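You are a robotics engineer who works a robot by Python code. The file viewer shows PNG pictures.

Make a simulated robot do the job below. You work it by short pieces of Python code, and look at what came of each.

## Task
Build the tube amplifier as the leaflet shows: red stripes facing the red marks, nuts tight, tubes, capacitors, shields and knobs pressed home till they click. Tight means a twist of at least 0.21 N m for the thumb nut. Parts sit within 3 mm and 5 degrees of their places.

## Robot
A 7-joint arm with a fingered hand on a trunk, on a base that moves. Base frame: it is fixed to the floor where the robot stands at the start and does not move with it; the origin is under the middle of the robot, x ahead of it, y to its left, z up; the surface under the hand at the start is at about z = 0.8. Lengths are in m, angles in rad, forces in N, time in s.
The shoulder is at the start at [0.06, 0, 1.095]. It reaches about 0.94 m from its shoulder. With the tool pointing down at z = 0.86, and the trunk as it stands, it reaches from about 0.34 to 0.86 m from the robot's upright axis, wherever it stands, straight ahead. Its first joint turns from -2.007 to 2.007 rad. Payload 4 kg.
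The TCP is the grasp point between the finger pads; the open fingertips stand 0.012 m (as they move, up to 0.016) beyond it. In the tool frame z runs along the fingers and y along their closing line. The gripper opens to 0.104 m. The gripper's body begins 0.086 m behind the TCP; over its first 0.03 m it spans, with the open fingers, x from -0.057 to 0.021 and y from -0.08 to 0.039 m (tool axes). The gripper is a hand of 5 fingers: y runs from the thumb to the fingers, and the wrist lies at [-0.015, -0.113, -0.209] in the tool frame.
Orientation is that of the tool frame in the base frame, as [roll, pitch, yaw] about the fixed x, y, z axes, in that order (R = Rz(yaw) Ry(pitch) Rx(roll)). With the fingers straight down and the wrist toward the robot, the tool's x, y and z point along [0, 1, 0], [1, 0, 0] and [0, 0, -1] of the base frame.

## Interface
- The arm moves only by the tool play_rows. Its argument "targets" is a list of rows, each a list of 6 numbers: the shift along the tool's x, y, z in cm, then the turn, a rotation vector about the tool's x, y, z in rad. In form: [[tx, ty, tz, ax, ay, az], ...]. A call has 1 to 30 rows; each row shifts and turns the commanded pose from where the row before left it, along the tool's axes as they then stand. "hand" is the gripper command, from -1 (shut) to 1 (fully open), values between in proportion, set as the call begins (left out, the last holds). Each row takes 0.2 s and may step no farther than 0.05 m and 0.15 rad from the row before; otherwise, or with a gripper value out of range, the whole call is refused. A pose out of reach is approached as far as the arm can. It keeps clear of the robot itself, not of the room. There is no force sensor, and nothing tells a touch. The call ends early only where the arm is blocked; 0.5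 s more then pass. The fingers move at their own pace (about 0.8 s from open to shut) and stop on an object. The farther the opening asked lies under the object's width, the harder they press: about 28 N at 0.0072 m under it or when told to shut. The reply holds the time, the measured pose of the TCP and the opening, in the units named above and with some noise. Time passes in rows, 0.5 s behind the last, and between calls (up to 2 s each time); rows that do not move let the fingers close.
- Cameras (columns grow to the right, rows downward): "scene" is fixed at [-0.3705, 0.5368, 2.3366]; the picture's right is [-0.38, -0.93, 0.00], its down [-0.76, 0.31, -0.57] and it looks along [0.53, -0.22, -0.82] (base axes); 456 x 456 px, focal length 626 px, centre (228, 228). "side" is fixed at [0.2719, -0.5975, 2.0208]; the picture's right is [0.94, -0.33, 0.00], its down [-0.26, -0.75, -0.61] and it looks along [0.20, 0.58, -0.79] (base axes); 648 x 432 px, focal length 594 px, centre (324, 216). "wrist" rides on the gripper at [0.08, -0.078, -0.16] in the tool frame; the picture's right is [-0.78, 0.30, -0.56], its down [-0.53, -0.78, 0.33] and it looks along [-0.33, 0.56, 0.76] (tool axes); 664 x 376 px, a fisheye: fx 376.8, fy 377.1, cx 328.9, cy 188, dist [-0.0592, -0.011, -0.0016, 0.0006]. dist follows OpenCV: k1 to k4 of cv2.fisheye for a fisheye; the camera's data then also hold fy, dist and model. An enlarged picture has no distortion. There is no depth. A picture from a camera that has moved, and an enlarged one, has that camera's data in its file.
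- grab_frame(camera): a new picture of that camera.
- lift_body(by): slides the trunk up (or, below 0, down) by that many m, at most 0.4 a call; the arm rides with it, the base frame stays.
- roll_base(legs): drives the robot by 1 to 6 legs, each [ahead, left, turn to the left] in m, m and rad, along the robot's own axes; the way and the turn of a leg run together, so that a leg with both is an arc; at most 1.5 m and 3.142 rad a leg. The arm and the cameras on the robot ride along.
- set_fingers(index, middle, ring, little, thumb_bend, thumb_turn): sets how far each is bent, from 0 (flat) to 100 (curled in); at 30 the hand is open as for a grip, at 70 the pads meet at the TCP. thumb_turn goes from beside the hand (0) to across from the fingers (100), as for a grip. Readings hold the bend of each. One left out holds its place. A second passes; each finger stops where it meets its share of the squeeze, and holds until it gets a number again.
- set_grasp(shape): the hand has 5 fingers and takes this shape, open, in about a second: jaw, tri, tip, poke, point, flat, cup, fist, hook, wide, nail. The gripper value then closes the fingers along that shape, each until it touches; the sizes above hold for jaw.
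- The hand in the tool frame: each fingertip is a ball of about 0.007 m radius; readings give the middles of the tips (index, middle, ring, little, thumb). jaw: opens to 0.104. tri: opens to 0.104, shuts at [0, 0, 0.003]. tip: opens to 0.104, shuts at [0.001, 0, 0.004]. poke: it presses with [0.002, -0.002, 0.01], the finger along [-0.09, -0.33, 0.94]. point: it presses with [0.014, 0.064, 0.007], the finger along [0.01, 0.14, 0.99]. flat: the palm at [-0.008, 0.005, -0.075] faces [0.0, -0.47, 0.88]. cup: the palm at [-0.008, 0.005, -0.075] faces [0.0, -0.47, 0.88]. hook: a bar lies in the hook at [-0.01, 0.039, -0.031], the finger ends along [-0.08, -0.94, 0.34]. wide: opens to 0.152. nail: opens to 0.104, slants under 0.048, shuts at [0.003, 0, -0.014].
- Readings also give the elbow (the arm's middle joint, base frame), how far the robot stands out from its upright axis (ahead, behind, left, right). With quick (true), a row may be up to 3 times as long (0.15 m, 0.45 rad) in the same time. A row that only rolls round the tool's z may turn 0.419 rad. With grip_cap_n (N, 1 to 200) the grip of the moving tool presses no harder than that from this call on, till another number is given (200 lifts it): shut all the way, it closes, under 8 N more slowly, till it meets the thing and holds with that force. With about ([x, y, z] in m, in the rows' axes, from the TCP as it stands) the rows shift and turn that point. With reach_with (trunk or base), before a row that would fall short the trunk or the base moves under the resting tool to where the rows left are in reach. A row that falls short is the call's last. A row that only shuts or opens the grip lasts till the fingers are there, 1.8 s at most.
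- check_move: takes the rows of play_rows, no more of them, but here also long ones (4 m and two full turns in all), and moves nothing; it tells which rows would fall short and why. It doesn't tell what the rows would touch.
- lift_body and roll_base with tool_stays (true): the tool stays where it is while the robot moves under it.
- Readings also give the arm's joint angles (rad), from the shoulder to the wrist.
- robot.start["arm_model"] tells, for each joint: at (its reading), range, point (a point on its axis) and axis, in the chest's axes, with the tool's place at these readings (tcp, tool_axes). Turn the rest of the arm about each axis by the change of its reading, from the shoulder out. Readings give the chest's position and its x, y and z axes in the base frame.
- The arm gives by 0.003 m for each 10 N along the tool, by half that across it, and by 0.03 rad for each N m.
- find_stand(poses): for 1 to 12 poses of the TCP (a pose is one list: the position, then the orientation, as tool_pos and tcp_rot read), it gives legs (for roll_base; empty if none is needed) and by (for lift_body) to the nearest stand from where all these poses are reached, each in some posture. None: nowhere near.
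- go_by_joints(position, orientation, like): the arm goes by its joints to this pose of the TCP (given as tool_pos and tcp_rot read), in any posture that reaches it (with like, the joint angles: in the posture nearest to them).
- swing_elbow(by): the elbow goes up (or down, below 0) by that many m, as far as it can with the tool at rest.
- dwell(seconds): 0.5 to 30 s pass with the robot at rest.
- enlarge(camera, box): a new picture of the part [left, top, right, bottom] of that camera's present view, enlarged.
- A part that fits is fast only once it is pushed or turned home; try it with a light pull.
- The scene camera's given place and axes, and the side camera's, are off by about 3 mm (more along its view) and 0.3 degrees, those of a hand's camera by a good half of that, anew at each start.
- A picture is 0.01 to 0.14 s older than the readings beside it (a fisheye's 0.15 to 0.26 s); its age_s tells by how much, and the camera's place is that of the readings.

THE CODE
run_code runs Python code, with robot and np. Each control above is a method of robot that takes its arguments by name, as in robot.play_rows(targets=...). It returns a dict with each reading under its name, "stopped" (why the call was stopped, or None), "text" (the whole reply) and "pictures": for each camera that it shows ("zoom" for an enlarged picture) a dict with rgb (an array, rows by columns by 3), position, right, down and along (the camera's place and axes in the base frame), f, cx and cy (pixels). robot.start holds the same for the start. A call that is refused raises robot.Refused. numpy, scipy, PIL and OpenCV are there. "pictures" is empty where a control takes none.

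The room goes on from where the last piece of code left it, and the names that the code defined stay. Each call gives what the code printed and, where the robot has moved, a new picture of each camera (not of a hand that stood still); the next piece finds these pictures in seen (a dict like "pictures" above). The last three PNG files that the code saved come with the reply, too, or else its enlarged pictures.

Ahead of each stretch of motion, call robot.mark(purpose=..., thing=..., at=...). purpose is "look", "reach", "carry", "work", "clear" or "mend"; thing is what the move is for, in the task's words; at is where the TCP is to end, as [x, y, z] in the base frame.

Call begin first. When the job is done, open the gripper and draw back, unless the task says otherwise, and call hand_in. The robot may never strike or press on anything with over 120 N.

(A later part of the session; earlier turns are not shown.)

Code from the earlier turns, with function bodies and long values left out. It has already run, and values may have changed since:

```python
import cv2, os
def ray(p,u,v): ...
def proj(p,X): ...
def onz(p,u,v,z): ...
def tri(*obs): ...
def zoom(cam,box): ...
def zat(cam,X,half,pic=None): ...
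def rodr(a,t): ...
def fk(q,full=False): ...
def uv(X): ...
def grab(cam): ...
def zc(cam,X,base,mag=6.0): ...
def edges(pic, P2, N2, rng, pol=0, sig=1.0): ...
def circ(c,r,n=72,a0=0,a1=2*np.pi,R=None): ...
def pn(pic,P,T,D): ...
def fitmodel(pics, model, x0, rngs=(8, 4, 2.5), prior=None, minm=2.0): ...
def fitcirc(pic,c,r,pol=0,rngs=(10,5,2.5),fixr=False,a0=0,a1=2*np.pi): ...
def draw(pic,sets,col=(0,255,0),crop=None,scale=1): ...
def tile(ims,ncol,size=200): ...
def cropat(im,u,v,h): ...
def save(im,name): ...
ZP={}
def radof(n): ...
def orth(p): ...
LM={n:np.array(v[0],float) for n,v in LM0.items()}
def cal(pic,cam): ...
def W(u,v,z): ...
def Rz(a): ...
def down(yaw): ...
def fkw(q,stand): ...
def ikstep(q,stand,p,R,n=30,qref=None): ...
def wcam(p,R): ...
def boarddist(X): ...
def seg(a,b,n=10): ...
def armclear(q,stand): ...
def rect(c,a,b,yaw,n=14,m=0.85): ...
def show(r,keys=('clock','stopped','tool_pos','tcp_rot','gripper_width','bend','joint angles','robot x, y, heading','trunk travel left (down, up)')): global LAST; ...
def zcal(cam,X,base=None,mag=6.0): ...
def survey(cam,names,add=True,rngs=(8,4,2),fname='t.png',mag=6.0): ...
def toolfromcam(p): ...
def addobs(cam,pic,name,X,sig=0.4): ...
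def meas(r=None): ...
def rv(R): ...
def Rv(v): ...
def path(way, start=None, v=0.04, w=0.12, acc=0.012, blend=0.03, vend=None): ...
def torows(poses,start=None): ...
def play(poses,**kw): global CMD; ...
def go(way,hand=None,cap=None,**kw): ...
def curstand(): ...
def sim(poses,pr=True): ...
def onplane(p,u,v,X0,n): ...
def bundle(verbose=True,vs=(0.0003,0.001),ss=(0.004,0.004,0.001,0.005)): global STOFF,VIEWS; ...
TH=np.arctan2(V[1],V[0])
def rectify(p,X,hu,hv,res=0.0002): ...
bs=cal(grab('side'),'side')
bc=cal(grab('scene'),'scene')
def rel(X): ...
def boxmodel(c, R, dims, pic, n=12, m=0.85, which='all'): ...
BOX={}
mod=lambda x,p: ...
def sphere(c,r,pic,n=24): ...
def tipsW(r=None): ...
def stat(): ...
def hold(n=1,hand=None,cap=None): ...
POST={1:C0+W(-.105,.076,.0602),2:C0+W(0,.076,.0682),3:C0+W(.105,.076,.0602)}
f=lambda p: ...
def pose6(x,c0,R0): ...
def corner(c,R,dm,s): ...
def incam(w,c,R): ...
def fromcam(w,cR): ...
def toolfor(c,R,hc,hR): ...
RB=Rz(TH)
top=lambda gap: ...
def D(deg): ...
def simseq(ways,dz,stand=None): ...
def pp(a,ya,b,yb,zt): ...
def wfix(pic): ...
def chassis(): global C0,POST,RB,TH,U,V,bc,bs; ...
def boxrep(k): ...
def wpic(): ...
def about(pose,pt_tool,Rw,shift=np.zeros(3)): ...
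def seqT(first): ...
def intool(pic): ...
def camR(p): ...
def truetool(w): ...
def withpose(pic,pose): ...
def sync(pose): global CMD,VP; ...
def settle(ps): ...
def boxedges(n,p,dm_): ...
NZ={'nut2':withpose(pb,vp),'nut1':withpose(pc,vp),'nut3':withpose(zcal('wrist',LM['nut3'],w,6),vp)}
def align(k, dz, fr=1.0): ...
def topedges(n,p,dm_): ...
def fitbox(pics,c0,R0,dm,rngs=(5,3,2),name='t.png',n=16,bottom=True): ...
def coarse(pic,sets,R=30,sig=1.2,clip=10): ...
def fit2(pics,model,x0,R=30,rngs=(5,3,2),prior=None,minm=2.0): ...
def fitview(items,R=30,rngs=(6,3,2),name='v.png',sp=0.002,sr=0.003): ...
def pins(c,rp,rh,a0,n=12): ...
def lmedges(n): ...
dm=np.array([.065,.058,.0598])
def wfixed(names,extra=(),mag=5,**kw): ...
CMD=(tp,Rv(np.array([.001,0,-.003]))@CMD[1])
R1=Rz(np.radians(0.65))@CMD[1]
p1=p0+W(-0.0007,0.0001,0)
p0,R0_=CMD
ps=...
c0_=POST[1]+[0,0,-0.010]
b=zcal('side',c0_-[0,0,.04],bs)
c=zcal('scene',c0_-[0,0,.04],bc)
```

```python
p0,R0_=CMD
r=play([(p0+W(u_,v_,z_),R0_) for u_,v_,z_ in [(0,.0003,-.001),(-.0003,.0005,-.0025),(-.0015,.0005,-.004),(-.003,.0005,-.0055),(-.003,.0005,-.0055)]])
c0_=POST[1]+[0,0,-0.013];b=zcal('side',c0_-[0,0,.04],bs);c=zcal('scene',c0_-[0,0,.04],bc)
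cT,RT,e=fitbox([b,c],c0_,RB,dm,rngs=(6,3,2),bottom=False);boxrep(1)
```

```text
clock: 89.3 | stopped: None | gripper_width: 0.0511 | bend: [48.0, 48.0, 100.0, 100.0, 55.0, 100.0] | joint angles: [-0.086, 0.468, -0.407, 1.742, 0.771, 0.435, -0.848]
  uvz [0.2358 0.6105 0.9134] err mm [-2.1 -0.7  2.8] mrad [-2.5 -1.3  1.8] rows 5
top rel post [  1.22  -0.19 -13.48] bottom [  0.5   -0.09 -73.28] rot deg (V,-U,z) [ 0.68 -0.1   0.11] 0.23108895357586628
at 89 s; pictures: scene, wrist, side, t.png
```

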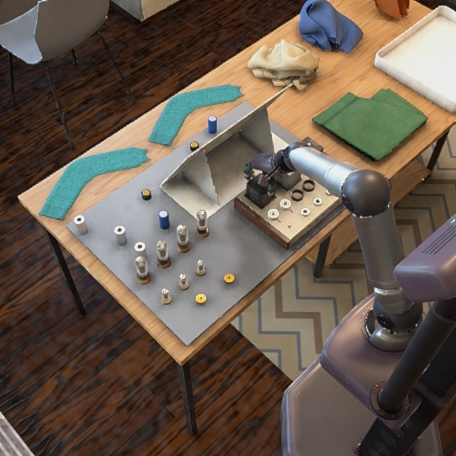

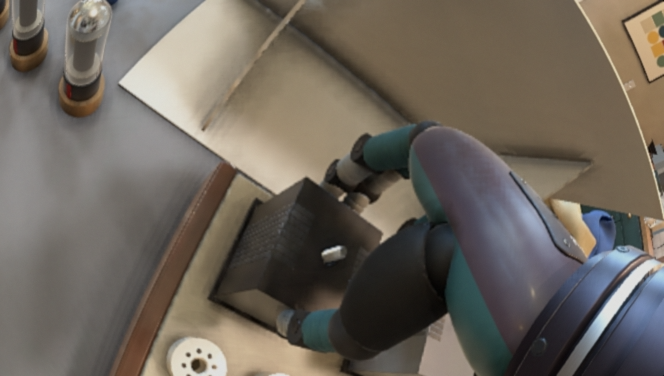

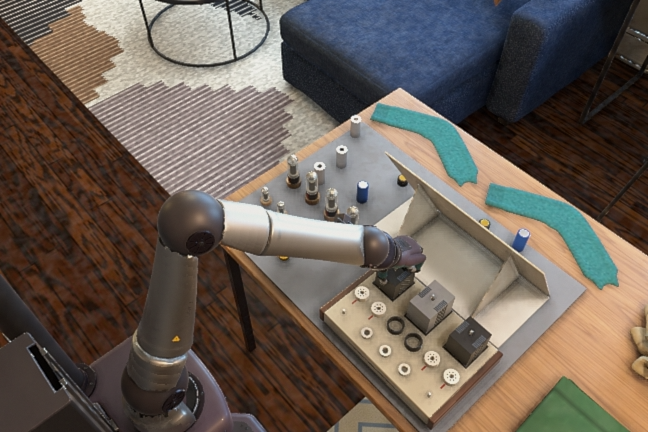

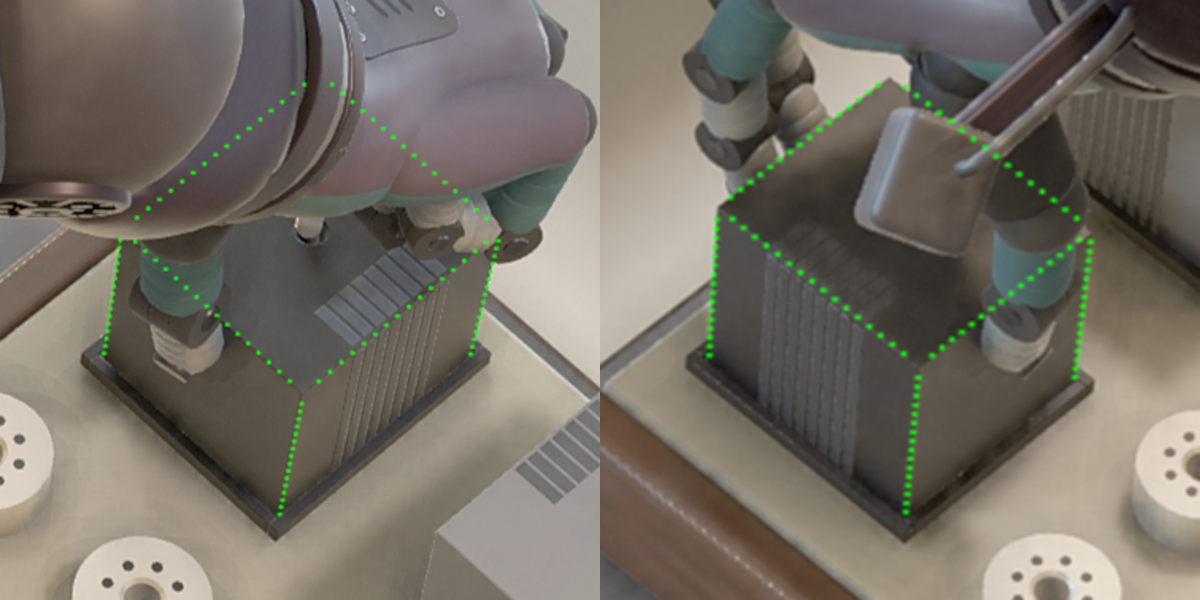

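```python
def poly(c,R_,phi,R=None,n=5,k=12):
    P=[];T=[];D_=[];ap=R_*np.cos(np.pi/k);h=R_*np.sin(np.pi/k)
    for i in range(k):
        a=phi+2*np.pi*i/k;d=np.array([np.cos(a),np.sin(a),0]);t=np.array([-d[1],d[0],0])
        P.append(ap*d+np.linspace(-.7,.7,n)[:,None]*h*t);T.append(np.tile(t,(n,1)));D_.append(np.tile(d,(n,1)))
    P,T,D_=map(np.vstack,(P,T,D_))
    if R is not None: P,T,D_=P@R.T,T@R.T,D_@R.T
    return P+c,T,D_
ims=[]
for n in('nut2','nut1','nut3'):
    p=NZ[n];u,v=proj(p,LM[n]-[0,0,.005]);h=int(0.024*p['f']/np.linalg.norm(LM[n]-p['position']));ims.append(cropat(p['rgb'],u,v,h))
for n in('nut2','nut1'):
    p=cal(ZP['side',n],'side');u,v=proj(p,LM[n]-[0,0,.005]);ims.append(cropat(p['rgb'],u,v,60))
p=cal(ZP['scene','nut2'],'scene');ims.append(cropat(p['rgb'],*proj(p,LM['nut2']-[0,0,.005]),50))
save(tile(ims,3,440),'a.png');print(uv(LM['nut3']))
```

```text
[0.0034 0.7078 0.8242]
at 89 s; pictures: a.png
```

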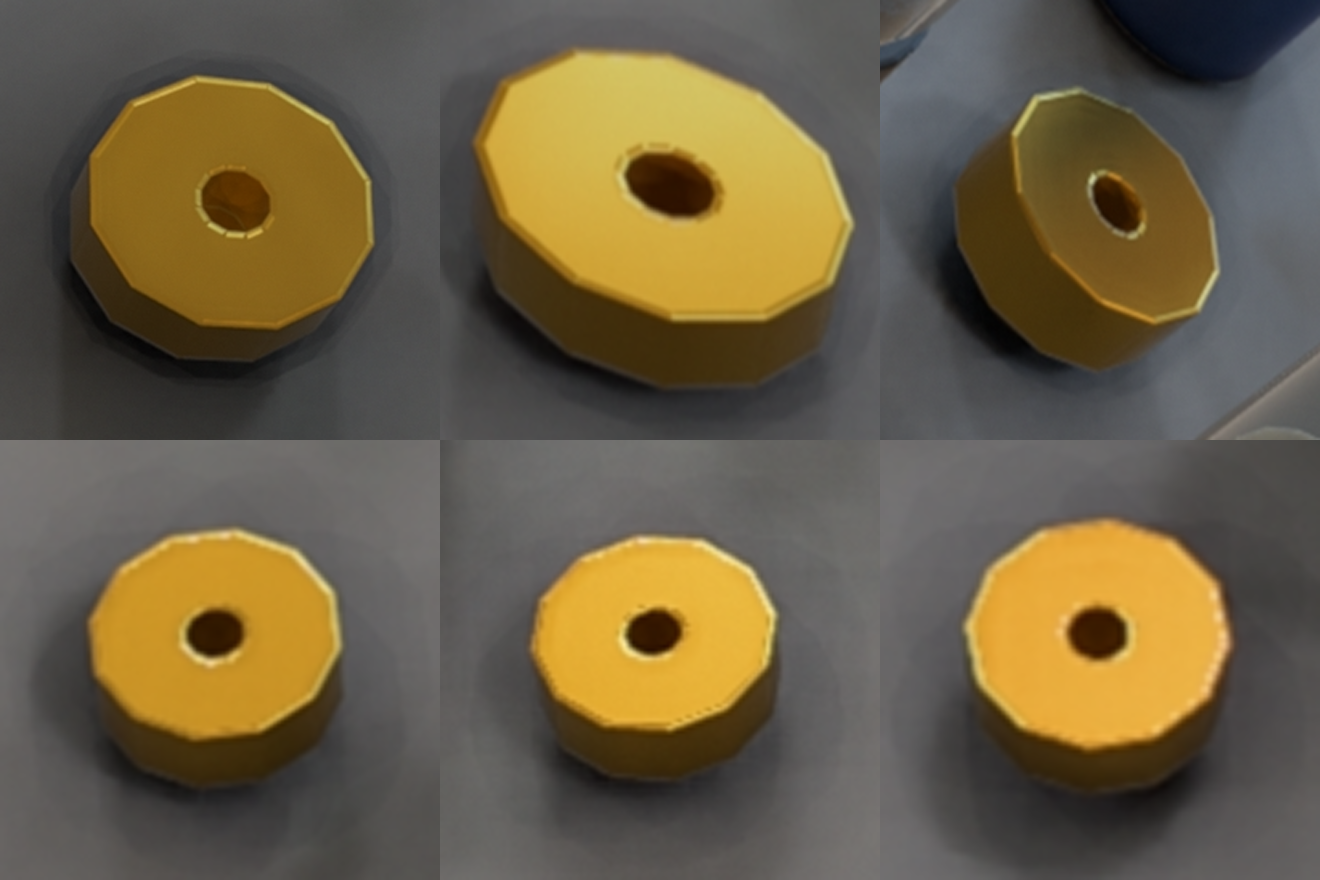

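```python
def nutmodel(c,R_,phi,h,pic,R=None,ch=0.0005):
    R=np.eye(3) if R is None else R
    P,T,D_=poly(np.zeros(3),R_,phi);cam=R.T@(pic['position']-c);front=((cam-P)*D_).sum(1)>0
    w=lambda P_,m:(P_[m]@R.T+c,T[m]@R.T,D_[m]@R.T,0)
    return P,T,D_,front
def nutedges(c,R_,phi,h,pic,front,R=None):
    R=np.eye(3) if R is None else R
    P,T,D_=poly(np.zeros(3),R_,phi);f=lambda P_,m:(P_[m]@R.T+c,T[m]@R.T,D_[m]@R.T,0)
    return [f(P-[0,0,0.0003],~front),f(P-[0,0,h],front)]
def fitnut(pics,c0,phi0=None,free=(0,1,2,3),R_=0.0147,h=0.010,rngs=(6,3,2),R=None,coarseR=0):
    best=None
    for ph in ([phi0] if phi0 is not None else np.radians([0,10,20])):
        x0=np.array([*c0,ph,R_,h]);fr={id(p):nutmodel(c0,R_,ph,h,p,R)[3] for p in pics};free=list(free)
        def full(y): x=x0.copy();x[free]=y;return x
        mod=lambda y,p:nutedges(full(y)[:3],full(y)[4],full(y)[3],full(y)[5],p,fr[id(p)],R)
        y,e=(fit2(pics,mod,x0[free],coarseR,rngs) if coarseR else fitmodel(pics,mod,x0[free],rngs))
        if best is None or e<best[1]: best=(full(y),e,[[m[0] for m in mod(y,p)] for p in pics])
    return best
ims=[];NUT={}
for n in('nut2','nut1'):
    pics=[cal(ZP['side',n],'side'),cal(ZP['scene',n],'scene')]
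    x,e,E=fitnut(pics,LM[n],free=range(6),rngs=(3,2,2));print(n,uv(x[:3]),np.degrees(x[3]-TH)%30,x[4:]*1000,e);NUT[n]=x
    ims+=[cropat(draw(p,E_),*proj(p,LM[n]-[0,0,.005]),55) for p,E_ in zip(pics,E)]
    p=NZ[n];x2,e,E=fitnut([p],x[:3],x[3],free=(0,1,3,4,5),R_=x[4],h=x[5],rngs=(10,4,2));print('   wrist',uv(x2[:3]),np.degrees(x2[3]-TH)%30,x2[4:]*1000,e)
    ims.append(cropat(draw(p,E[0]),*proj(p,LM[n]-[0,0,.005]),150))
p=NZ['nut3'];c3=LM['nut3'].copy();c3[2]=x[2];x3,e,E=fitnut([p],c3,free=(0,1,3),R_=x[4],h=x[5],rngs=(8,4,2),coarseR=30);print(uv(x3[:3]),np.degrees(x3[3]-TH)%30,e);NUT['nut3']=x3
save(tile(ims,3,400),'a.png')
```

```text
nut2 [-0.0129  0.4894  0.8246] 26.069540541556446 [14.0163 10.1337] 0.12107861135691998
   wrist [-0.0126  0.4898  0.8246] 26.274860293295315 [13.9283 10.4787] 0.03313788505268071
nut1 [-0.1129  0.4972  0.8245] 13.58212668956407 [14.0595  9.9058] 0.110677051880949
   wrist [-0.1125  0.498   0.8245] 14.078584812788863 [13.5242 11.5238] 0.16786701711581326
[0.0039 0.7044 0.8245] 19.078311975466526 0.24279960729139527
at 89 s; pictures: a.png
```

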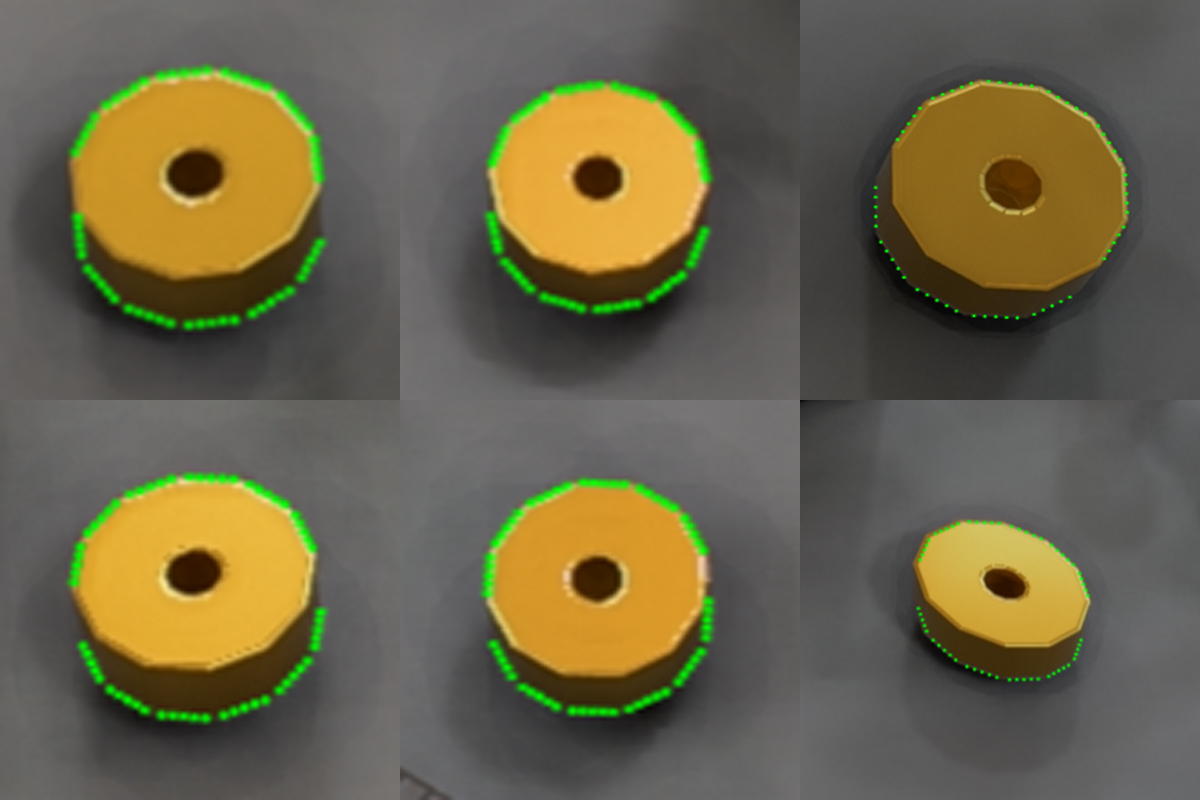

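```python
for n in NUT: LM[n]=NUT[n][:3].copy()
LM['nut2']+=W(.0002,.0003,0);LM['nut1']+=W(.0002,.0004,0)
NR,NH=0.01397,0.0102
def turn(X,y0,y1,z0=0,z1=0,step=16,off=np.zeros(3),tilt=np.eye(3)):
    n=max(2,int(np.ceil(abs(y1-y0)/step))+1);t=np.arange(1,n+1)/n;s=0.5*t+0.5*(3*t**2-2*t**3)
    return [(X+[0,0,z0+(z1-z0)*a]-D(y0+(y1-y0)*a)@tilt@off,D(y0+(y1-y0)*a)@tilt) for a in s]
cur=CMD;P1=POST[1]+[0,0,0.005]
ps=path([(CMD[0]+[0,0,0.06],D(0)),(W(0.02,0.5,0.94),D(26)),(LM['nut2']+[0,0,0.03],D(26)),(LM['nut2'],D(26))])
ps+=path([(LM['nut2']+[0,0,0.1],D(30)),(P1+[0,0,.04],D(85)),(P1,D(85))],start=ps[-1])
for k in range(2): ps+=turn(P1,85,-75)+turn(P1,-75,85)
o=sim(ps);print(o.round(2)[::2])
```

```text
sim max err 0.1 min board clear 0.025 q end [ 0.25  0.75 -0.17  1.16  0.73  1.5  -2.03] limit margin [1.08 0.45 1.09 0.49 1.78 0.42 0.93]
[[ 0.01  0.05 -0.13  0.43 -0.43  1.76  0.74  0.44 -0.81]
 [ 0.    0.05 -0.19  0.36 -0.5   1.72  0.65  0.54 -0.71]
 [ 0.01  0.07 -0.29  0.26 -0.47  1.85  0.61  0.5  -0.73]
 [ 0.01  0.1  -0.39  0.18 -0.41  1.96  0.58  0.44 -0.72]
 [ 0.01  0.13 -0.5   0.14 -0.34  2.05  0.54  0.38 -0.69]
 [ 0.02  0.16 -0.44  0.24 -0.17  2.12  0.8   0.19 -0.91]
 [ 0.07  0.19 -0.    0.39  0.37  2.16  1.05 -0.05 -1.22]
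 [ 0.03  0.19  0.01  0.4   0.38  2.16  1.06 -0.05 -1.24]
 [ 0.01  0.17 -0.54  0.25 -0.25  2.12  0.89  0.22 -1.  ]
 [ 0.    0.14 -0.49  0.19 -0.34  2.03  0.8   0.47 -1.1 ]
 [ 0.06  0.1  -0.26  0.28 -0.35  1.87  0.9   0.79 -1.5 ]
 [ 0.02  0.08 -0.09  0.42 -0.36  1.65  0.89  1.1  -1.74]
 [ 0.02  0.07  0.06  0.58 -0.35  1.37  0.85  1.4  -1.91]
 [ 0.    0.06  0.16  0.73 -0.33  1.13  0.82  1.59 -2.03]
 [ 0.1   0.05  0.17  0.76 -0.33  1.16  0.82  1.54 -2.07]
 [ 0.01  0.03  0.12  0.65 -0.39  1.36  0.92  1.3  -1.86]
 [ 0.    0.03 -0.03  0.51 -0.49  1.6   1.    0.91 -1.5 ]
 [ 0.    0.04 -0.37  0.45 -0.73  1.76  0.85  0.51 -0.78]
 [ 0.01  0.05 -0.81  0.72 -1.23  1.73  0.64  0.58  0.12]
 [ 0.    0.04 -0.87  1.01 -1.44  1.59  0.62  0.9   0.66]
 [ 0.03  0.04 -0.87  1.01 -1.44  1.59  0.63  0.9   0.66]
 [ 0.    0.05 -0.82  0.73 -1.24  1.73  0.67  0.59  0.1 ]
 [ 0.03  0.04 -0.34  0.44 -0.7   1.76  0.82  0.5  -0.77]
 [ 0.    0.03  0.03  0.5  -0.41  1.6   0.96  0.88 -1.48]
 [ 0.04  0.03  0.16  0.64 -0.31  1.36  0.88  1.28 -1.84]
 [ 0.    0.05  0.21  0.75 -0.25  1.16  0.78  1.52 -2.05]
 [ 0.01  0.03  0.17  0.64 -0.31  1.36  0.88  1.28 -1.84]
 [ 0.    0.03  0.03  0.5  -0.41  1.6   0.96  0.88 -1.48]
 [ 0.01  0.04 -0.31  0.43 -0.66  1.76  0.79  0.49 -0.74]
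 [ 0.01  0.05 -0.79  0.69 -1.18  1.73  0.57  0.56  0.17]
 [ 0.    0.04 -0.87  0.97 -1.4   1.59  0.56  0.88  0.7 ]
 [ 0.03  0.04 -0.87  0.97 -1.4   1.59  0.57  0.88  0.69]
 [ 0.    0.05 -0.8   0.7  -1.2   1.73  0.6   0.57  0.15]
 [ 0.04  0.04 -0.29  0.42 -0.62  1.76  0.76  0.48 -0.72]
 [ 0.    0.03  0.09  0.49 -0.33  1.6   0.92  0.86 -1.46]
 [ 0.04  0.03  0.22  0.63 -0.23  1.36  0.83  1.25 -1.82]
 [ 0.    0.05  0.25  0.75 -0.17  1.16  0.73  1.5  -2.03]]
at 89 s; pictures: none, as the robot has not moved
```

```python
robot.mark(purpose='clear',thing='output transformer',at=(CMD[0]+[0,0,.05]).tolist())
r=hold(1,hand=0.55)
Rg=D(-3.8);Pg=LM['nut2']+[0,0,-0.0005]
ps=settle(path([(CMD[0]+[0,0,0.062],D(0),0.025),(W(0.015,0.50,0.93),Rg),(Pg+[0,0,0.03],Rg)],v=0.04,blend=0.04));o=sim(ps)
k=next(i for i,(p,R) in enumerate(ps) if p[2]>0.955)+1;print(k,len(ps))
robot.mark(purpose='reach',thing='thumb nut',at=Pg.tolist())
r=play(ps[:k]);
```

```text
clock: 90.8 | stopped: None | gripper_width: 0.0811 | bend: [39.0, 39.0, 96.0, 97.0, 39.0, 98.0] | joint angles: [-0.086, 0.469, -0.405, 1.742, 0.773, 0.431, -0.85]
  uvz [0.2358 0.611  0.9131] err mm [-1.7 -0.5  2.5] mrad [-4.7 -1.1  0.8] rows 1
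sim max err 0.1 min board clear 0.042 q end [-1.25  0.47 -0.87  2.13  0.04  0.14  0.56] limit margin [0.64 0.53 1.56 0.52 2.12 1.47 2.19]
3 15
clock: 92.0 | stopped: None | gripper_width: 0.0805 | bend: [39.0, 39.0, 95.0, 96.0, 39.0, 98.0] | joint angles: [-0.155, 0.401, -0.49, 1.693, 0.66, 0.543, -0.717]
  uvz [0.2312 0.6095 0.962 ] err mm [-2.2  0.9  3.6] mrad [-6.9 -0.9  0.5] rows 3
at 92 s; pictures: scene, wrist, side
```

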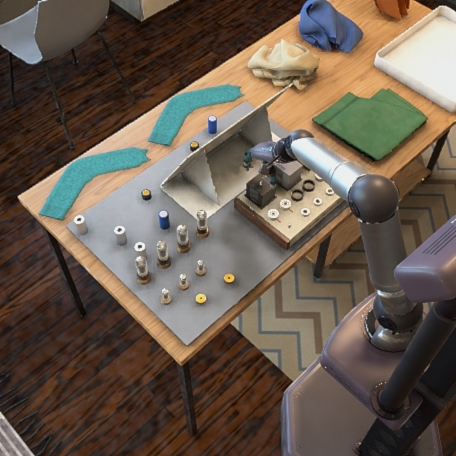

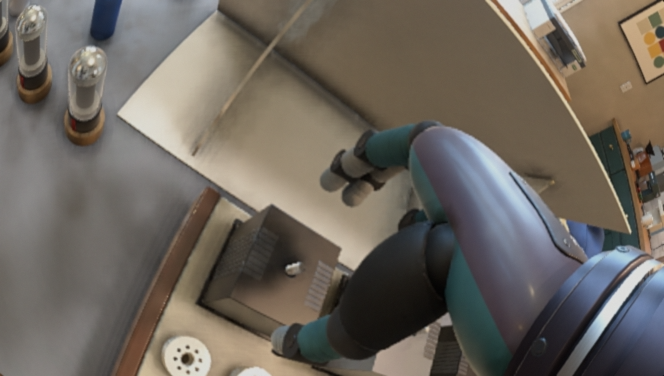

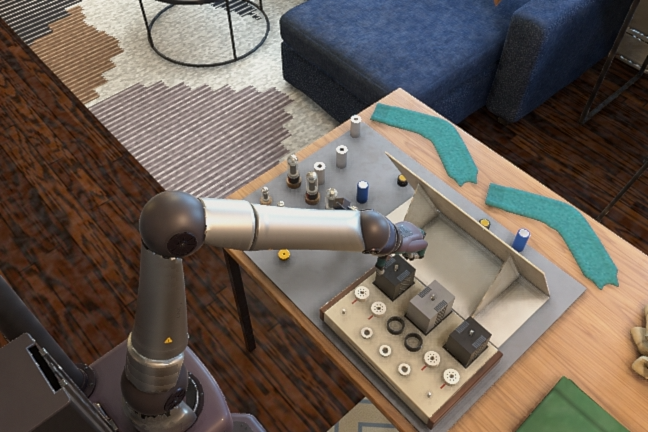

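```python
CMD=(CMD[0]+[-.001,0,.002],Rv(np.array([-.003,-.001,0.001]))@CMD[1])
Rg=D(-33.8)
ps=settle(path([(W(0.17,0.57,0.97),D(-8)),(W(0.0,0.495,0.92),Rg),(Pg+[0,0,0.03],Rg)],v=0.04,blend=0.05));o=sim(ps)
r=play(ps,hand=-0.2);print(r['fingertips']);w=stat()
def nutitem(n,w,mag=6):
    p=zcal('wrist',LM[n],w,mag);fr=nutmodel(LM[n],NR,NUT[n][3],NH,p)[3];return (p,nutedges(LM[n],NR,NUT[n][3],NH,p,fr))
its=[nutitem('nut2',w),nutitem('nut1',w)]
vp=fitview(its,R=45,sr=0.002);tp,tR=truetool(withpose({},vp));print(uv(tp),(uv(tp)-uv(CMD[0]))*1000,rv(tR@CMD[1].T)*1000)
```

```text
sim max err 0.1 min board clear 0.05 q end [-1.49  0.72 -1.11  1.99  0.09  0.49  1.11] limit margin [0.42 0.57 1.32 0.66 2.26 1.41 1.89]
clock: 94.9 | stopped: None | gripper_width: 0.0392 | bend: [54.0, 54.0, 95.0, 96.0, 55.0, 100.0] | joint angles: [-1.459, 0.737, -1.122, 1.993, 0.178, 0.476, 1.012]
  uvz [-0.013   0.4878  0.8553] err mm [-1.9 -0.4  1.2] mrad [3.3 0.9 1.9] rows 13
[[0.0093, 0.0279, 0.0039], [-0.0097, 0.0269, 0.0037], [-0.0248, -0.0071, -0.0551], [-0.0364, -0.0088, -0.0618], [-0.0001, -0.0272, 0.0035]]
  cam in reading [  80.   -76.2 -159. ] [-1.   2.9  0.7]  cam in cmd [  78.6  -77.9 -160.6] [ 0.6  5.9 -1.2]
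  view fix mm [0.1 0.5 0. ] mrad [-1.5 -0.2 -0.9] res 0.15
[-0.0129  0.4894  0.8542] [-0.21   -0.2843  0.0532] [ 4.3269 -0.7729  0.2527]
at 95 s; pictures: scene, wrist, side, v.png
```

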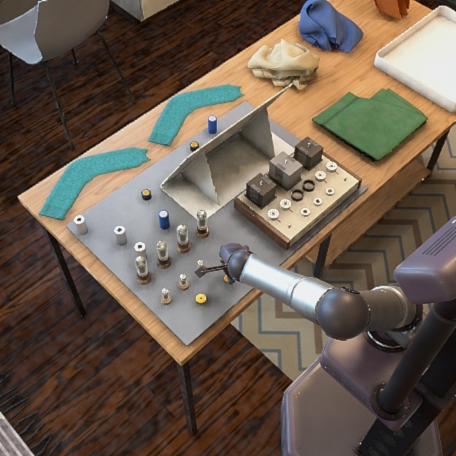

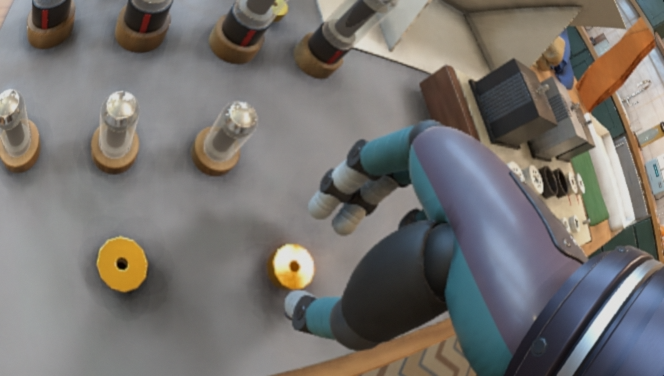

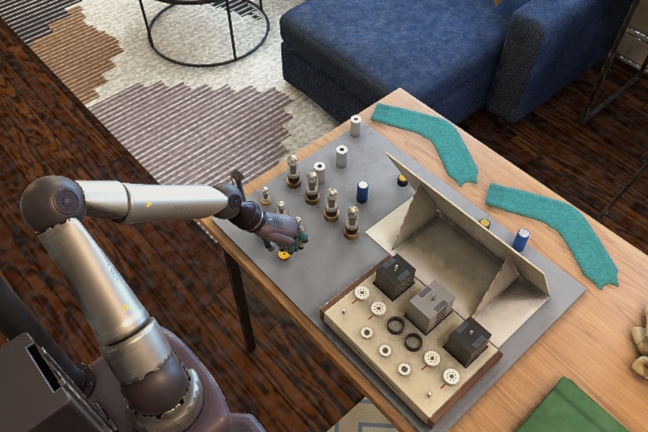

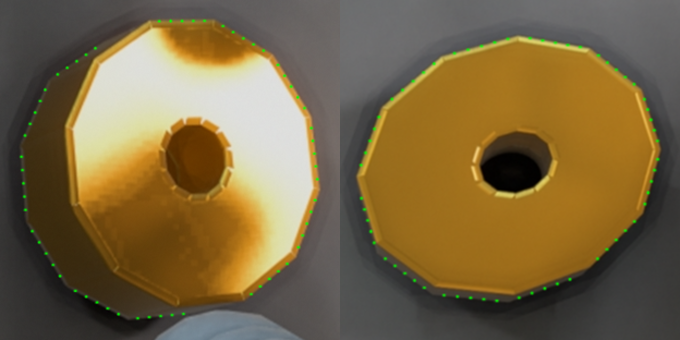

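```python
TZ3=[withpose(cal(zoom('wrist',bx),'wrist'),vp) for bx in ([0,70,110,180],[65,75,175,185],[170,80,280,190],[0,0,110,110],[90,0,200,110],[190,0,300,110],[280,0,390,110])]
for k,nm,d_ in [(1,'T1s',np.array([.065,.058,.0598])),(3,'T2s',np.array([.065,.058,.0598])),(2,'TPs',np.array([.07955,.05795,.068]))]:
    dm=d_;c0_=POST[k]+[0,0,-0.014];b=zcal('side',c0_-[0,0,.03],bs);c=zcal('scene',c0_-[0,0,.03],bc)
    cT,RT,e=fitbox([b,c],c0_,RB,dm,rngs=(4,2,2),bottom=False);boxrep(k);LM[nm]=cT;BOX[nm]=(TH+rv(RB.T@RT)[2],d_-[0,0,.004])
CMD=(tp,Rv(np.array([.003,0,0]))@CMD[1])
Pg=LM['nut2']+[0,0,-0.0008]+Rg@[0,-0.0005,0]
r=go([(Pg,Rg)],v=0.012,acc=0.005)
r=hold(1,hand=-1);print(r['fingertips'])
a=intool(zoom('wrist',[265,195,385,315]));save(draw(a,[circ(np.array([0,0.0005,-0.0008]),NR,48)[0]]),'a.png')
```

```text
top rel post [  0.63  -0.13 -13.82] bottom [  0.74   0.1  -73.61] rot deg (V,-U,z) [-0.11 -0.22  0.18] 0.2162529662219478
top rel post [  0.3   -0.06 -14.01] bottom [ -0.03   0.11 -73.8 ] rot deg (V,-U,z) [ 0.31 -0.16 -0.08] 0.28077448269390665
top rel post [  0.68  -0.19 -14.15] bottom [  0.68  -0.32 -82.15] rot deg (V,-U,z) [0.01 0.11 0.02] 0.16026988623299795
clock: 96.4 | stopped: None | gripper_width: 0.0392 | bend: [54.0, 54.0, 95.0, 96.0, 55.0, 100.0] | joint angles: [-1.414, 0.798, -1.054, 2.0, 0.209, 0.419, 1.026]
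  uvz [-0.0139  0.4881  0.8252] err mm [-1.5  0.4  1.4] mrad [-3.4  3.4  0.9] rows 5
clock: 97.9 | stopped: None | gripper_width: 0.0198 | bend: [63.0, 62.0, 97.0, 98.0, 63.0, 100.0] | joint angles: [-1.412, 0.799, -1.052, 2.0, 0.209, 0.417, 1.026]
  uvz [-0.0136  0.4879  0.8247] err mm [-1.6  0.1  0.9] mrad [-3.4  3.4  0.9] rows 1
[[0.0089, 0.017, 0.0045], [-0.0086, 0.0182, 0.0039], [-0.0239, -0.0068, -0.059], [-0.0365, -0.0087, -0.065], [0.0006, -0.0163, 0.0036]]
at 98 s; pictures: scene, wrist, side, t.png, a.png
```

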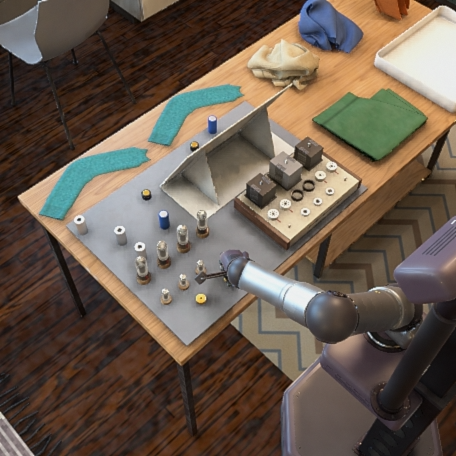

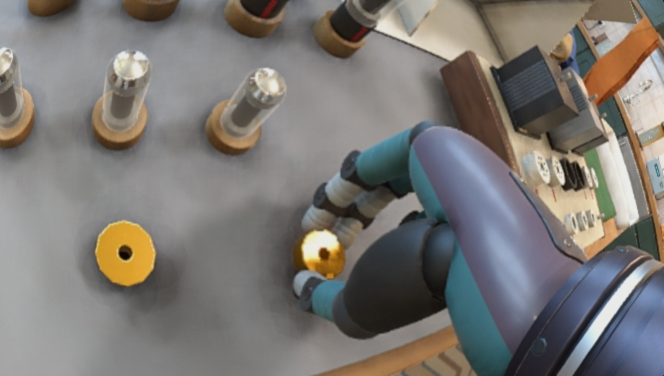

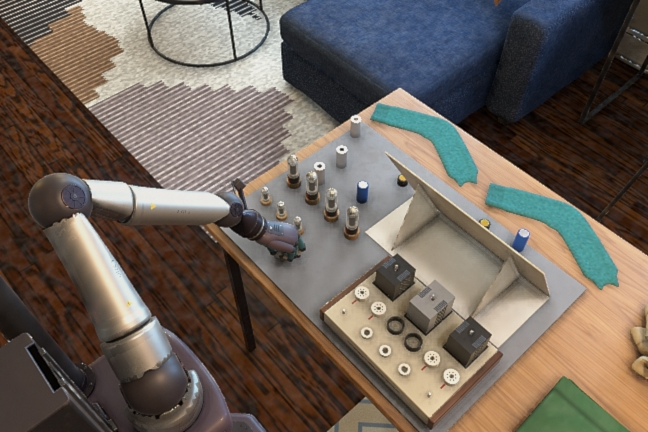

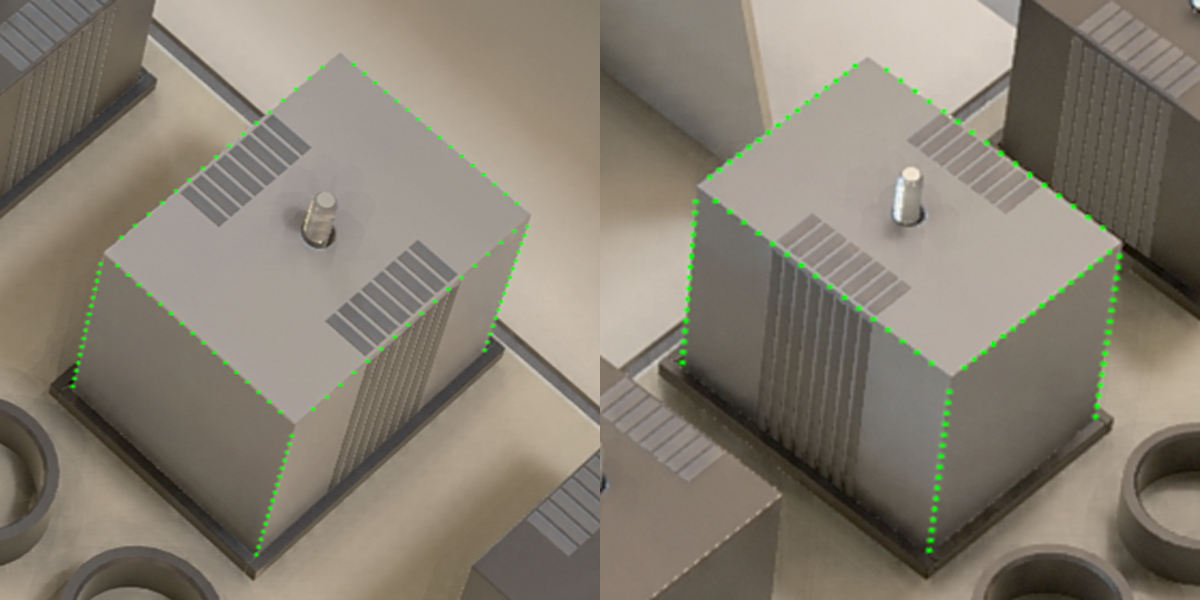

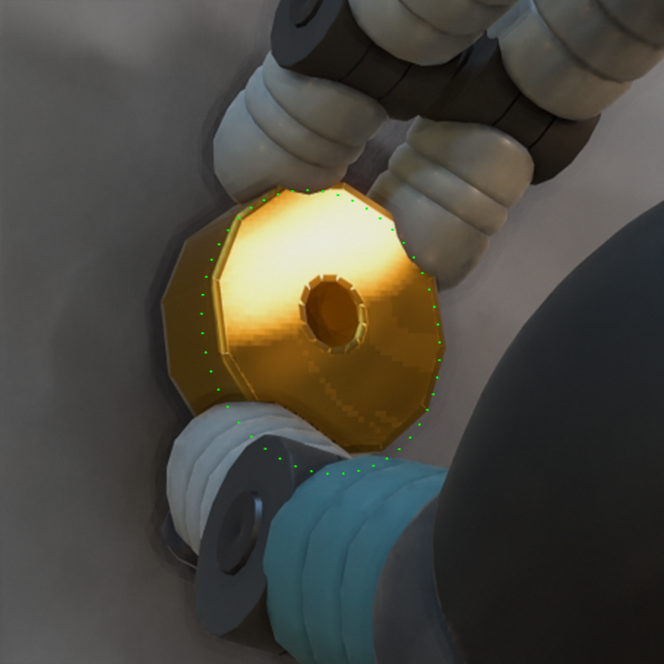

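```python
Y0=85
Ph=POST[1]+[0,0,0.0137+0.008]-D(Y0)@[0,0.0015,0]
robot.mark(purpose='carry',thing='thumb nut',at=(POST[1]+[0,0,0.010]).tolist())
ps=settle(path([(Pg+[0,0,0.085],D(-28)),(W(0.15,0.56,0.965),D(35)),(Ph+[0,0,.012],D(Y0)),(Ph,D(Y0))],v=0.04,w=0.135,acc=0.01,blend=0.04));o=sim(ps);print(len(ps),o[:,7].round(2));c=robot.check_move(targets=torows(ps));print(c['text'][:80])
r=play(ps);print(r['fingertips']);w=stat()
a=cal(zoom('wrist',[255,195,385,325]),'wrist');b=zcal('side',Ph-[0,0,.01],bs);c=zcal('scene',Ph-[0,0,.01],bc)
save(np.hstack([a['rgb'],cv2.resize(cropat(b['rgb'],324,216,110),(664,664)),cv2.resize(cropat(c['rgb'],228,228,90),(664,664))]),'a.png')
```

```text
sim max err 0.1 min board clear 0.054 q end [ 0.22  0.74 -0.23  1.14  0.76  1.55 -2.02] limit margin [0.39 0.49 1.33 0.6  2.   0.45 0.98]
22 [0.44 0.46 0.5  0.51 0.45 0.38 0.33 0.31 0.35 0.45 0.58 0.73 0.86 0.99 1.11 1.23 1.35 1.45 1.53 1.56 1.55 1.55]
every row is in reach
fingertips at the last pose, as now bent (base frame): [[0
clock: 102.8 | stopped: None | gripper_width: 0.0171 | bend: [63.0, 62.0, 100.0, 100.0, 63.0, 100.0] | joint angles: [0.253, 0.77, -0.204, 1.091, 0.749, 1.559, -2.007]
  uvz [0.2357 0.6084 0.9551] err mm [-2.  -0.1  0.3] mrad [-0.9  0.8 -2.4] rows 22
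[[0.0087, 0.016, 0.0038], [-0.0102, 0.0178, 0.004], [-0.0257, -0.0033, -0.0669], [-0.0371, -0.0059, -0.0702], [0.0006, -0.0163, 0.0036]]
  cam in reading [  79.3  -79.3 -158.5] [ 1.8  2.7 -0.4]  cam in cmd [  81.3  -78.5 -158.9] [2.4 3.7 1.9]
at 103 s; pictures: scene, wrist, side, a.png
```

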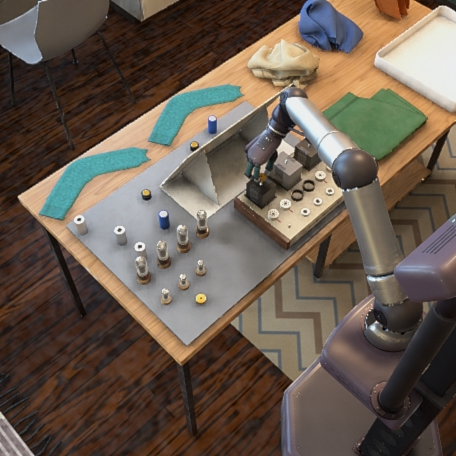

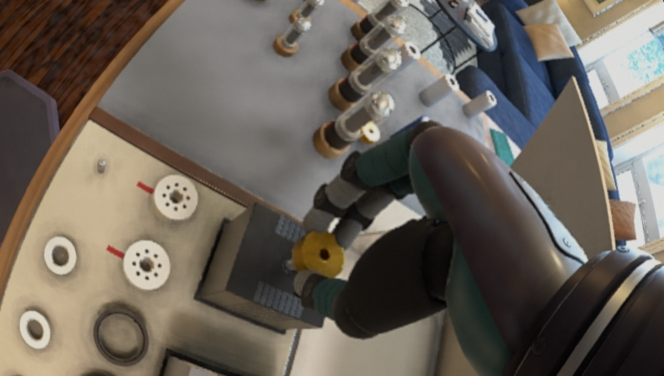

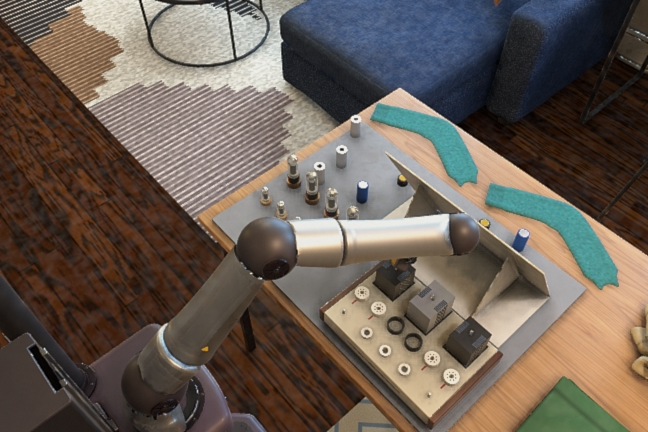

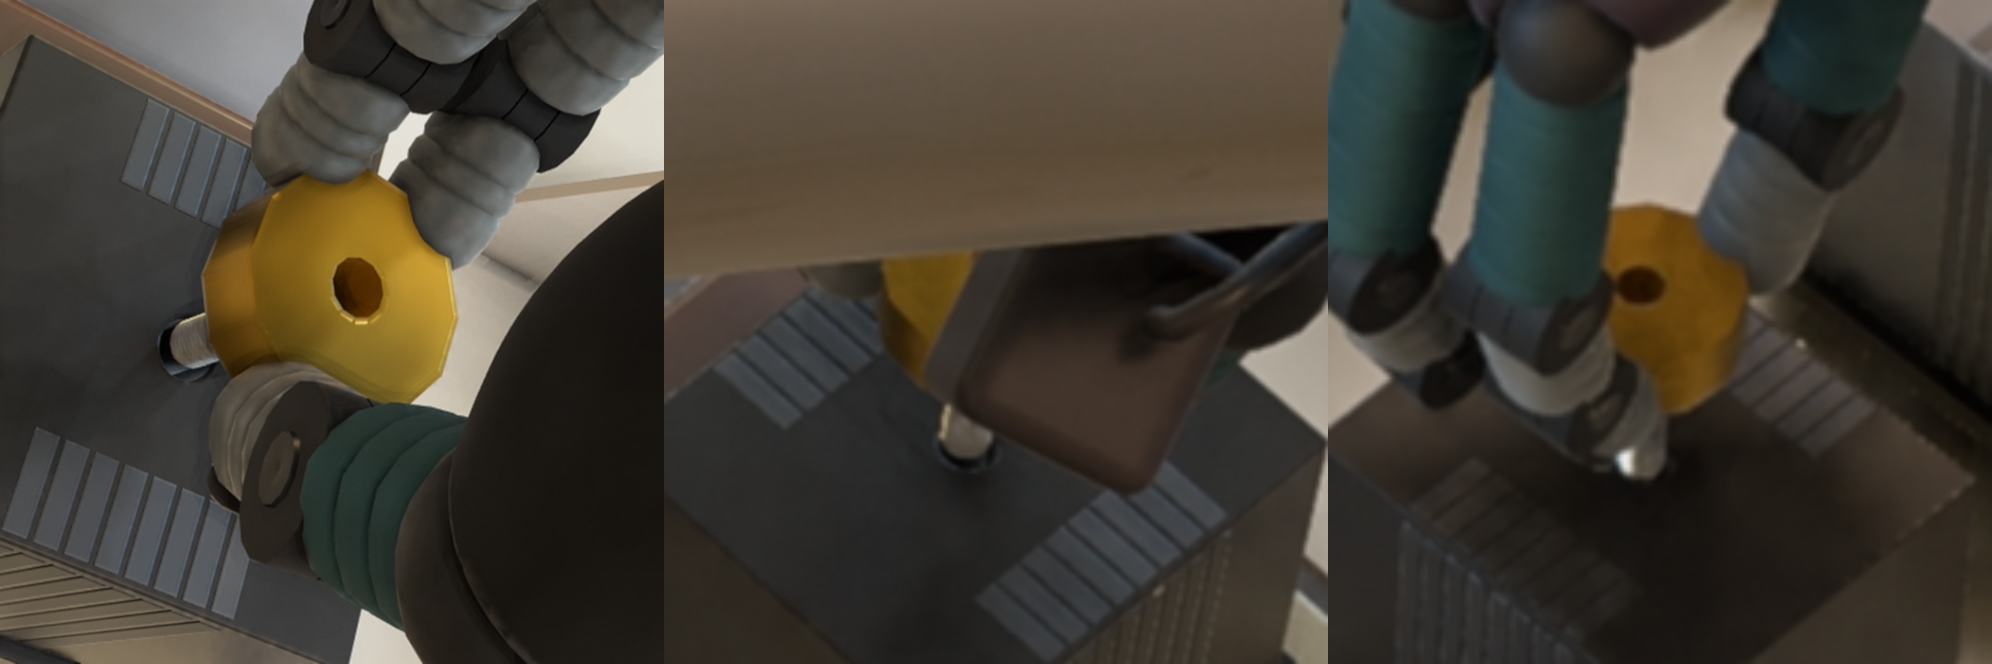

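```python
vp,w=wfixed(['oct1','oct2','nov1','ring1'],[]);a=withpose(a,vp)
def segdist(o,d,A,Bp):
    # distance between rays o+t d (t in 0..1) and segment A-B
    s=np.linspace(0,1,9)[:,None];Q=A+s*(Bp-A);t=np.clip(np.einsum('kj,nj->nk',Q-o,d)/(d*d).sum(1)[:,None],0,1)
    return np.linalg.norm(o+t[...,None]*d[:,None,:]-Q[None],axis=2).min(1)
def handocc(pic,P,tool,margin=0.0015):
    p,R=tool;FT=np.array(LAST['fingertips']);o=pic['position'];d=P-o;occ=np.zeros(len(P),bool)
    caps=[]
    for i in(0,1):
        t=FT[i];k=t+[0,0.012,-0.016];m=np.array([t[0],max(t[1]+0.014,0.036),-0.04]);caps+=[(t,k,.0075),(k,m,.009),(m,np.array([t[0],0.02,-.085]),.01)]
    t=FT[4];k=t+[0,-0.008,-0.02];caps+=[(t,k,.0085),(k,np.array([0,-.035,-.06]),.011),(np.array([0,-.035,-.06]),np.array([-.003,-.035,-.10]),.02)]
    for A,Bp,r_ in caps: occ|=segdist(o,d*0.999,p+R@A,p+R@Bp)<r_+margin
    return occ
def fitnut6(pics,c0,R0,tool,rngs=(6,3,2),Rc=25,tiltsig=0.03,name='t.png'):
    P,T,D_=poly(np.zeros(3),NR,0,n=6);Ph_,Th_,Dh_=poly(np.zeros(3),0.00385,0,n=2);sets={}
    for p in pics:
        front=((R0.T@(p['position']-c0)-P)*D_).sum(1)>0
        S=[(P[~front]-[0,0,.0003],T[~front],D_[~front]),(P[front]-[0,0,NH],T[front],D_[front])]
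        if p['cam']!='wrist': S.append(circ([0,0,-.0003],.0031,24))
        else: S+=[(P[front]-[0,0,.0005],T[front],D_[front])]
        S=[tuple(x[~handocc(p,s[0]@R0.T+c0,tool)] for x in s) for s in S] if tool is not None else S
        if p['cam']=='wrist': S.append((Ph_,Th_,Dh_))
        sets[id(p)]=[s for s in S if len(s[0])>1]
    def mod(x,p):
        c,R=pose6(x,c0,R0);return [(P_@R.T+c,T_@R.T,E_@R.T,0) for P_,T_,E_ in sets[id(p)]]
    x,e=fit2(pics,mod,np.zeros(6),Rc,rngs,prior=lambda y:np.concatenate([y[:3]/0.003,y[3:5]/tiltsig]));c,R=pose6(x,c0,R0)
    save(tile([cropat(draw(p,[m[0] for m in mod(x,p)]),*proj(p,c-[0,0,.005]),int(0.022*p['f']/np.linalg.norm(c-p['position']))) for p in pics],len(pics),600),name)
    return c,R,e
tool=truetool(withpose({},vp));c0_=tool[0]+tool[1]@[0,0.0015,-0.001]
cN,RN,e=fitnut6([a,c],c0_,Rz(TH+np.radians(Y0)),tool)
def nutrep(k): print('nut top rel post',((uv(cN)-uv(POST[k]))*1000).round(2),'boss',((uv(cN-RN[:,2]*.0145)-uv(POST[k]))*1000).round(2),'axis uv deg',np.degrees(uv(RN[:,2])[:2]).round(2),'yaw',round(np.degrees(np.arctan2(RN[1,0],RN[0,0])-TH),1),'in tool',(tool[1].T@(cN-tool[0])*1000).round(2),round(e,2))
nutrep(1)
```

```text
view fix mm [2.  2.6 1.1] mrad [ 0.3 -0.2 -1.5] res 0.34
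  true tool uvz [0.2363 0.6113 0.9541] vs cmd [-0.1  1.1 -0.7] mrad [-3.1  2.7 -3.4]
nut top rel post [-1.03  1.59 21.73] boss [-0.31  1.09  7.26] axis uv deg [-2.87  1.98] yaw 83.9 in tool [-0.44  2.46 -0.74] 0.26
at 103 s; pictures: v.png, t.png
```

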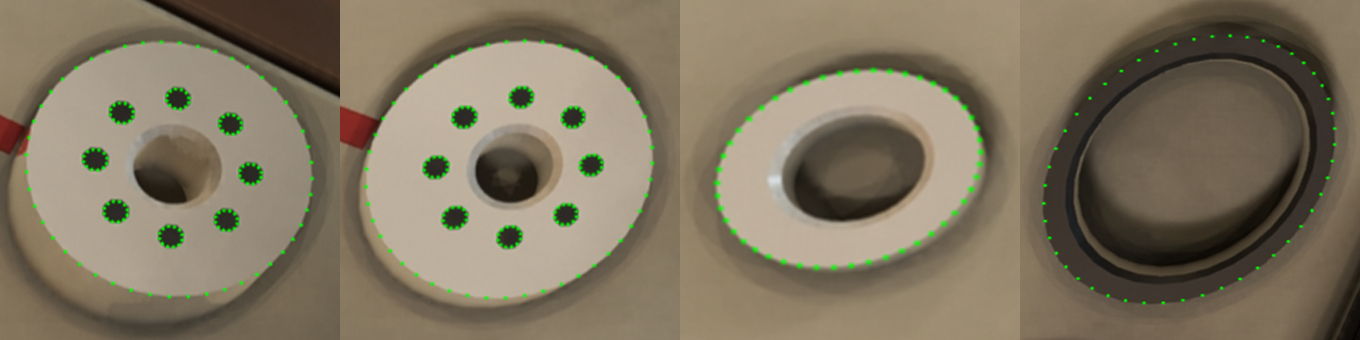

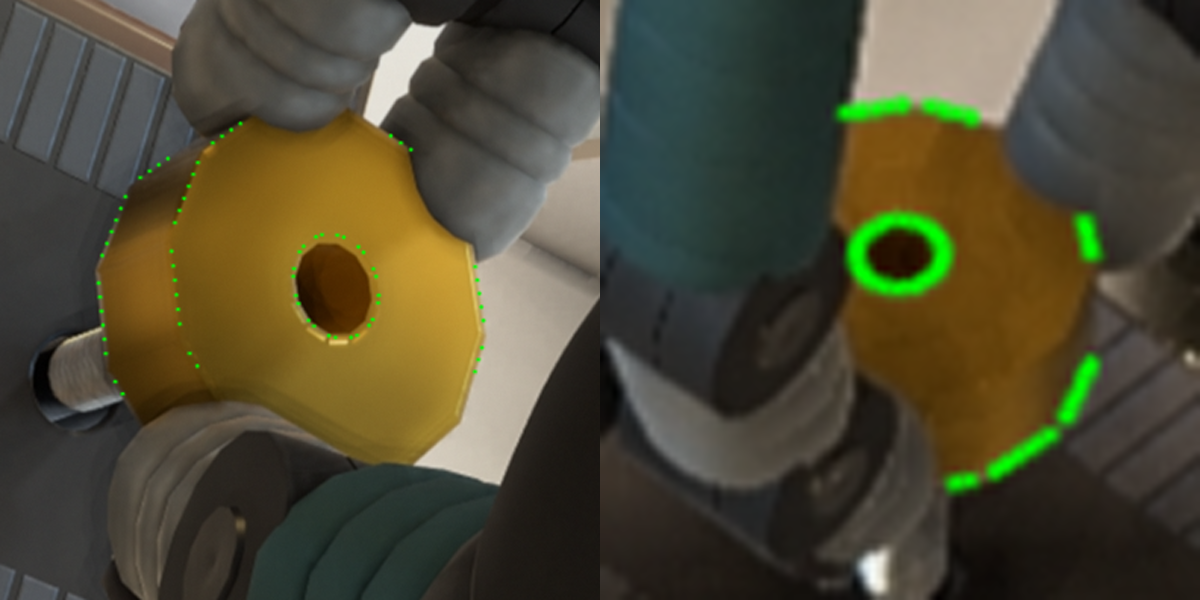

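```python
vp3=(TZ3[0]['position'],camR(TZ3[0]));ims=[]
for (p,_),n in zip(its,('nut2','nut1')):
    p=withpose(p,vp3);ph=NUT[n][3];P,T,D_=poly(np.zeros(3),NR,ph,n=6);fr=((p['position']-LM[n]-P)*D_).sum(1)>0
    def mod(x,p):
        c=LM[n]+[x[0],x[1],0];P,T,D_=poly(c,x[2],ph,n=6)
        return [(P[~fr]-[0,0,.0005],T[~fr],D_[~fr],0),(P[fr]-[0,0,x[3]],T[fr],D_[fr],0),(*poly(c-[0,0,x[5]],x[4],ph,n=3),-1)]
    x,e=fitmodel([p],mod,[0,0,NR,.0098,.0032,.0005],rngs=(4,3,2));print(x*1000,e)
    ims.append(cropat(draw(p,[m[0] for m in mod(x,p)]),*proj(p,LM[n]-[0,0,.003]),190))
save(tile(ims,2,700),'a.png')
```

```text
[-0.2362  0.4642 14.0409  9.1476  3.3558 -0.6347] 0.15511074416751247
[ 0.0152  0.0015 14.0062 10.443   3.3814  0.381 ] 0.08295287838767568
at 103 s; pictures: a.png
```

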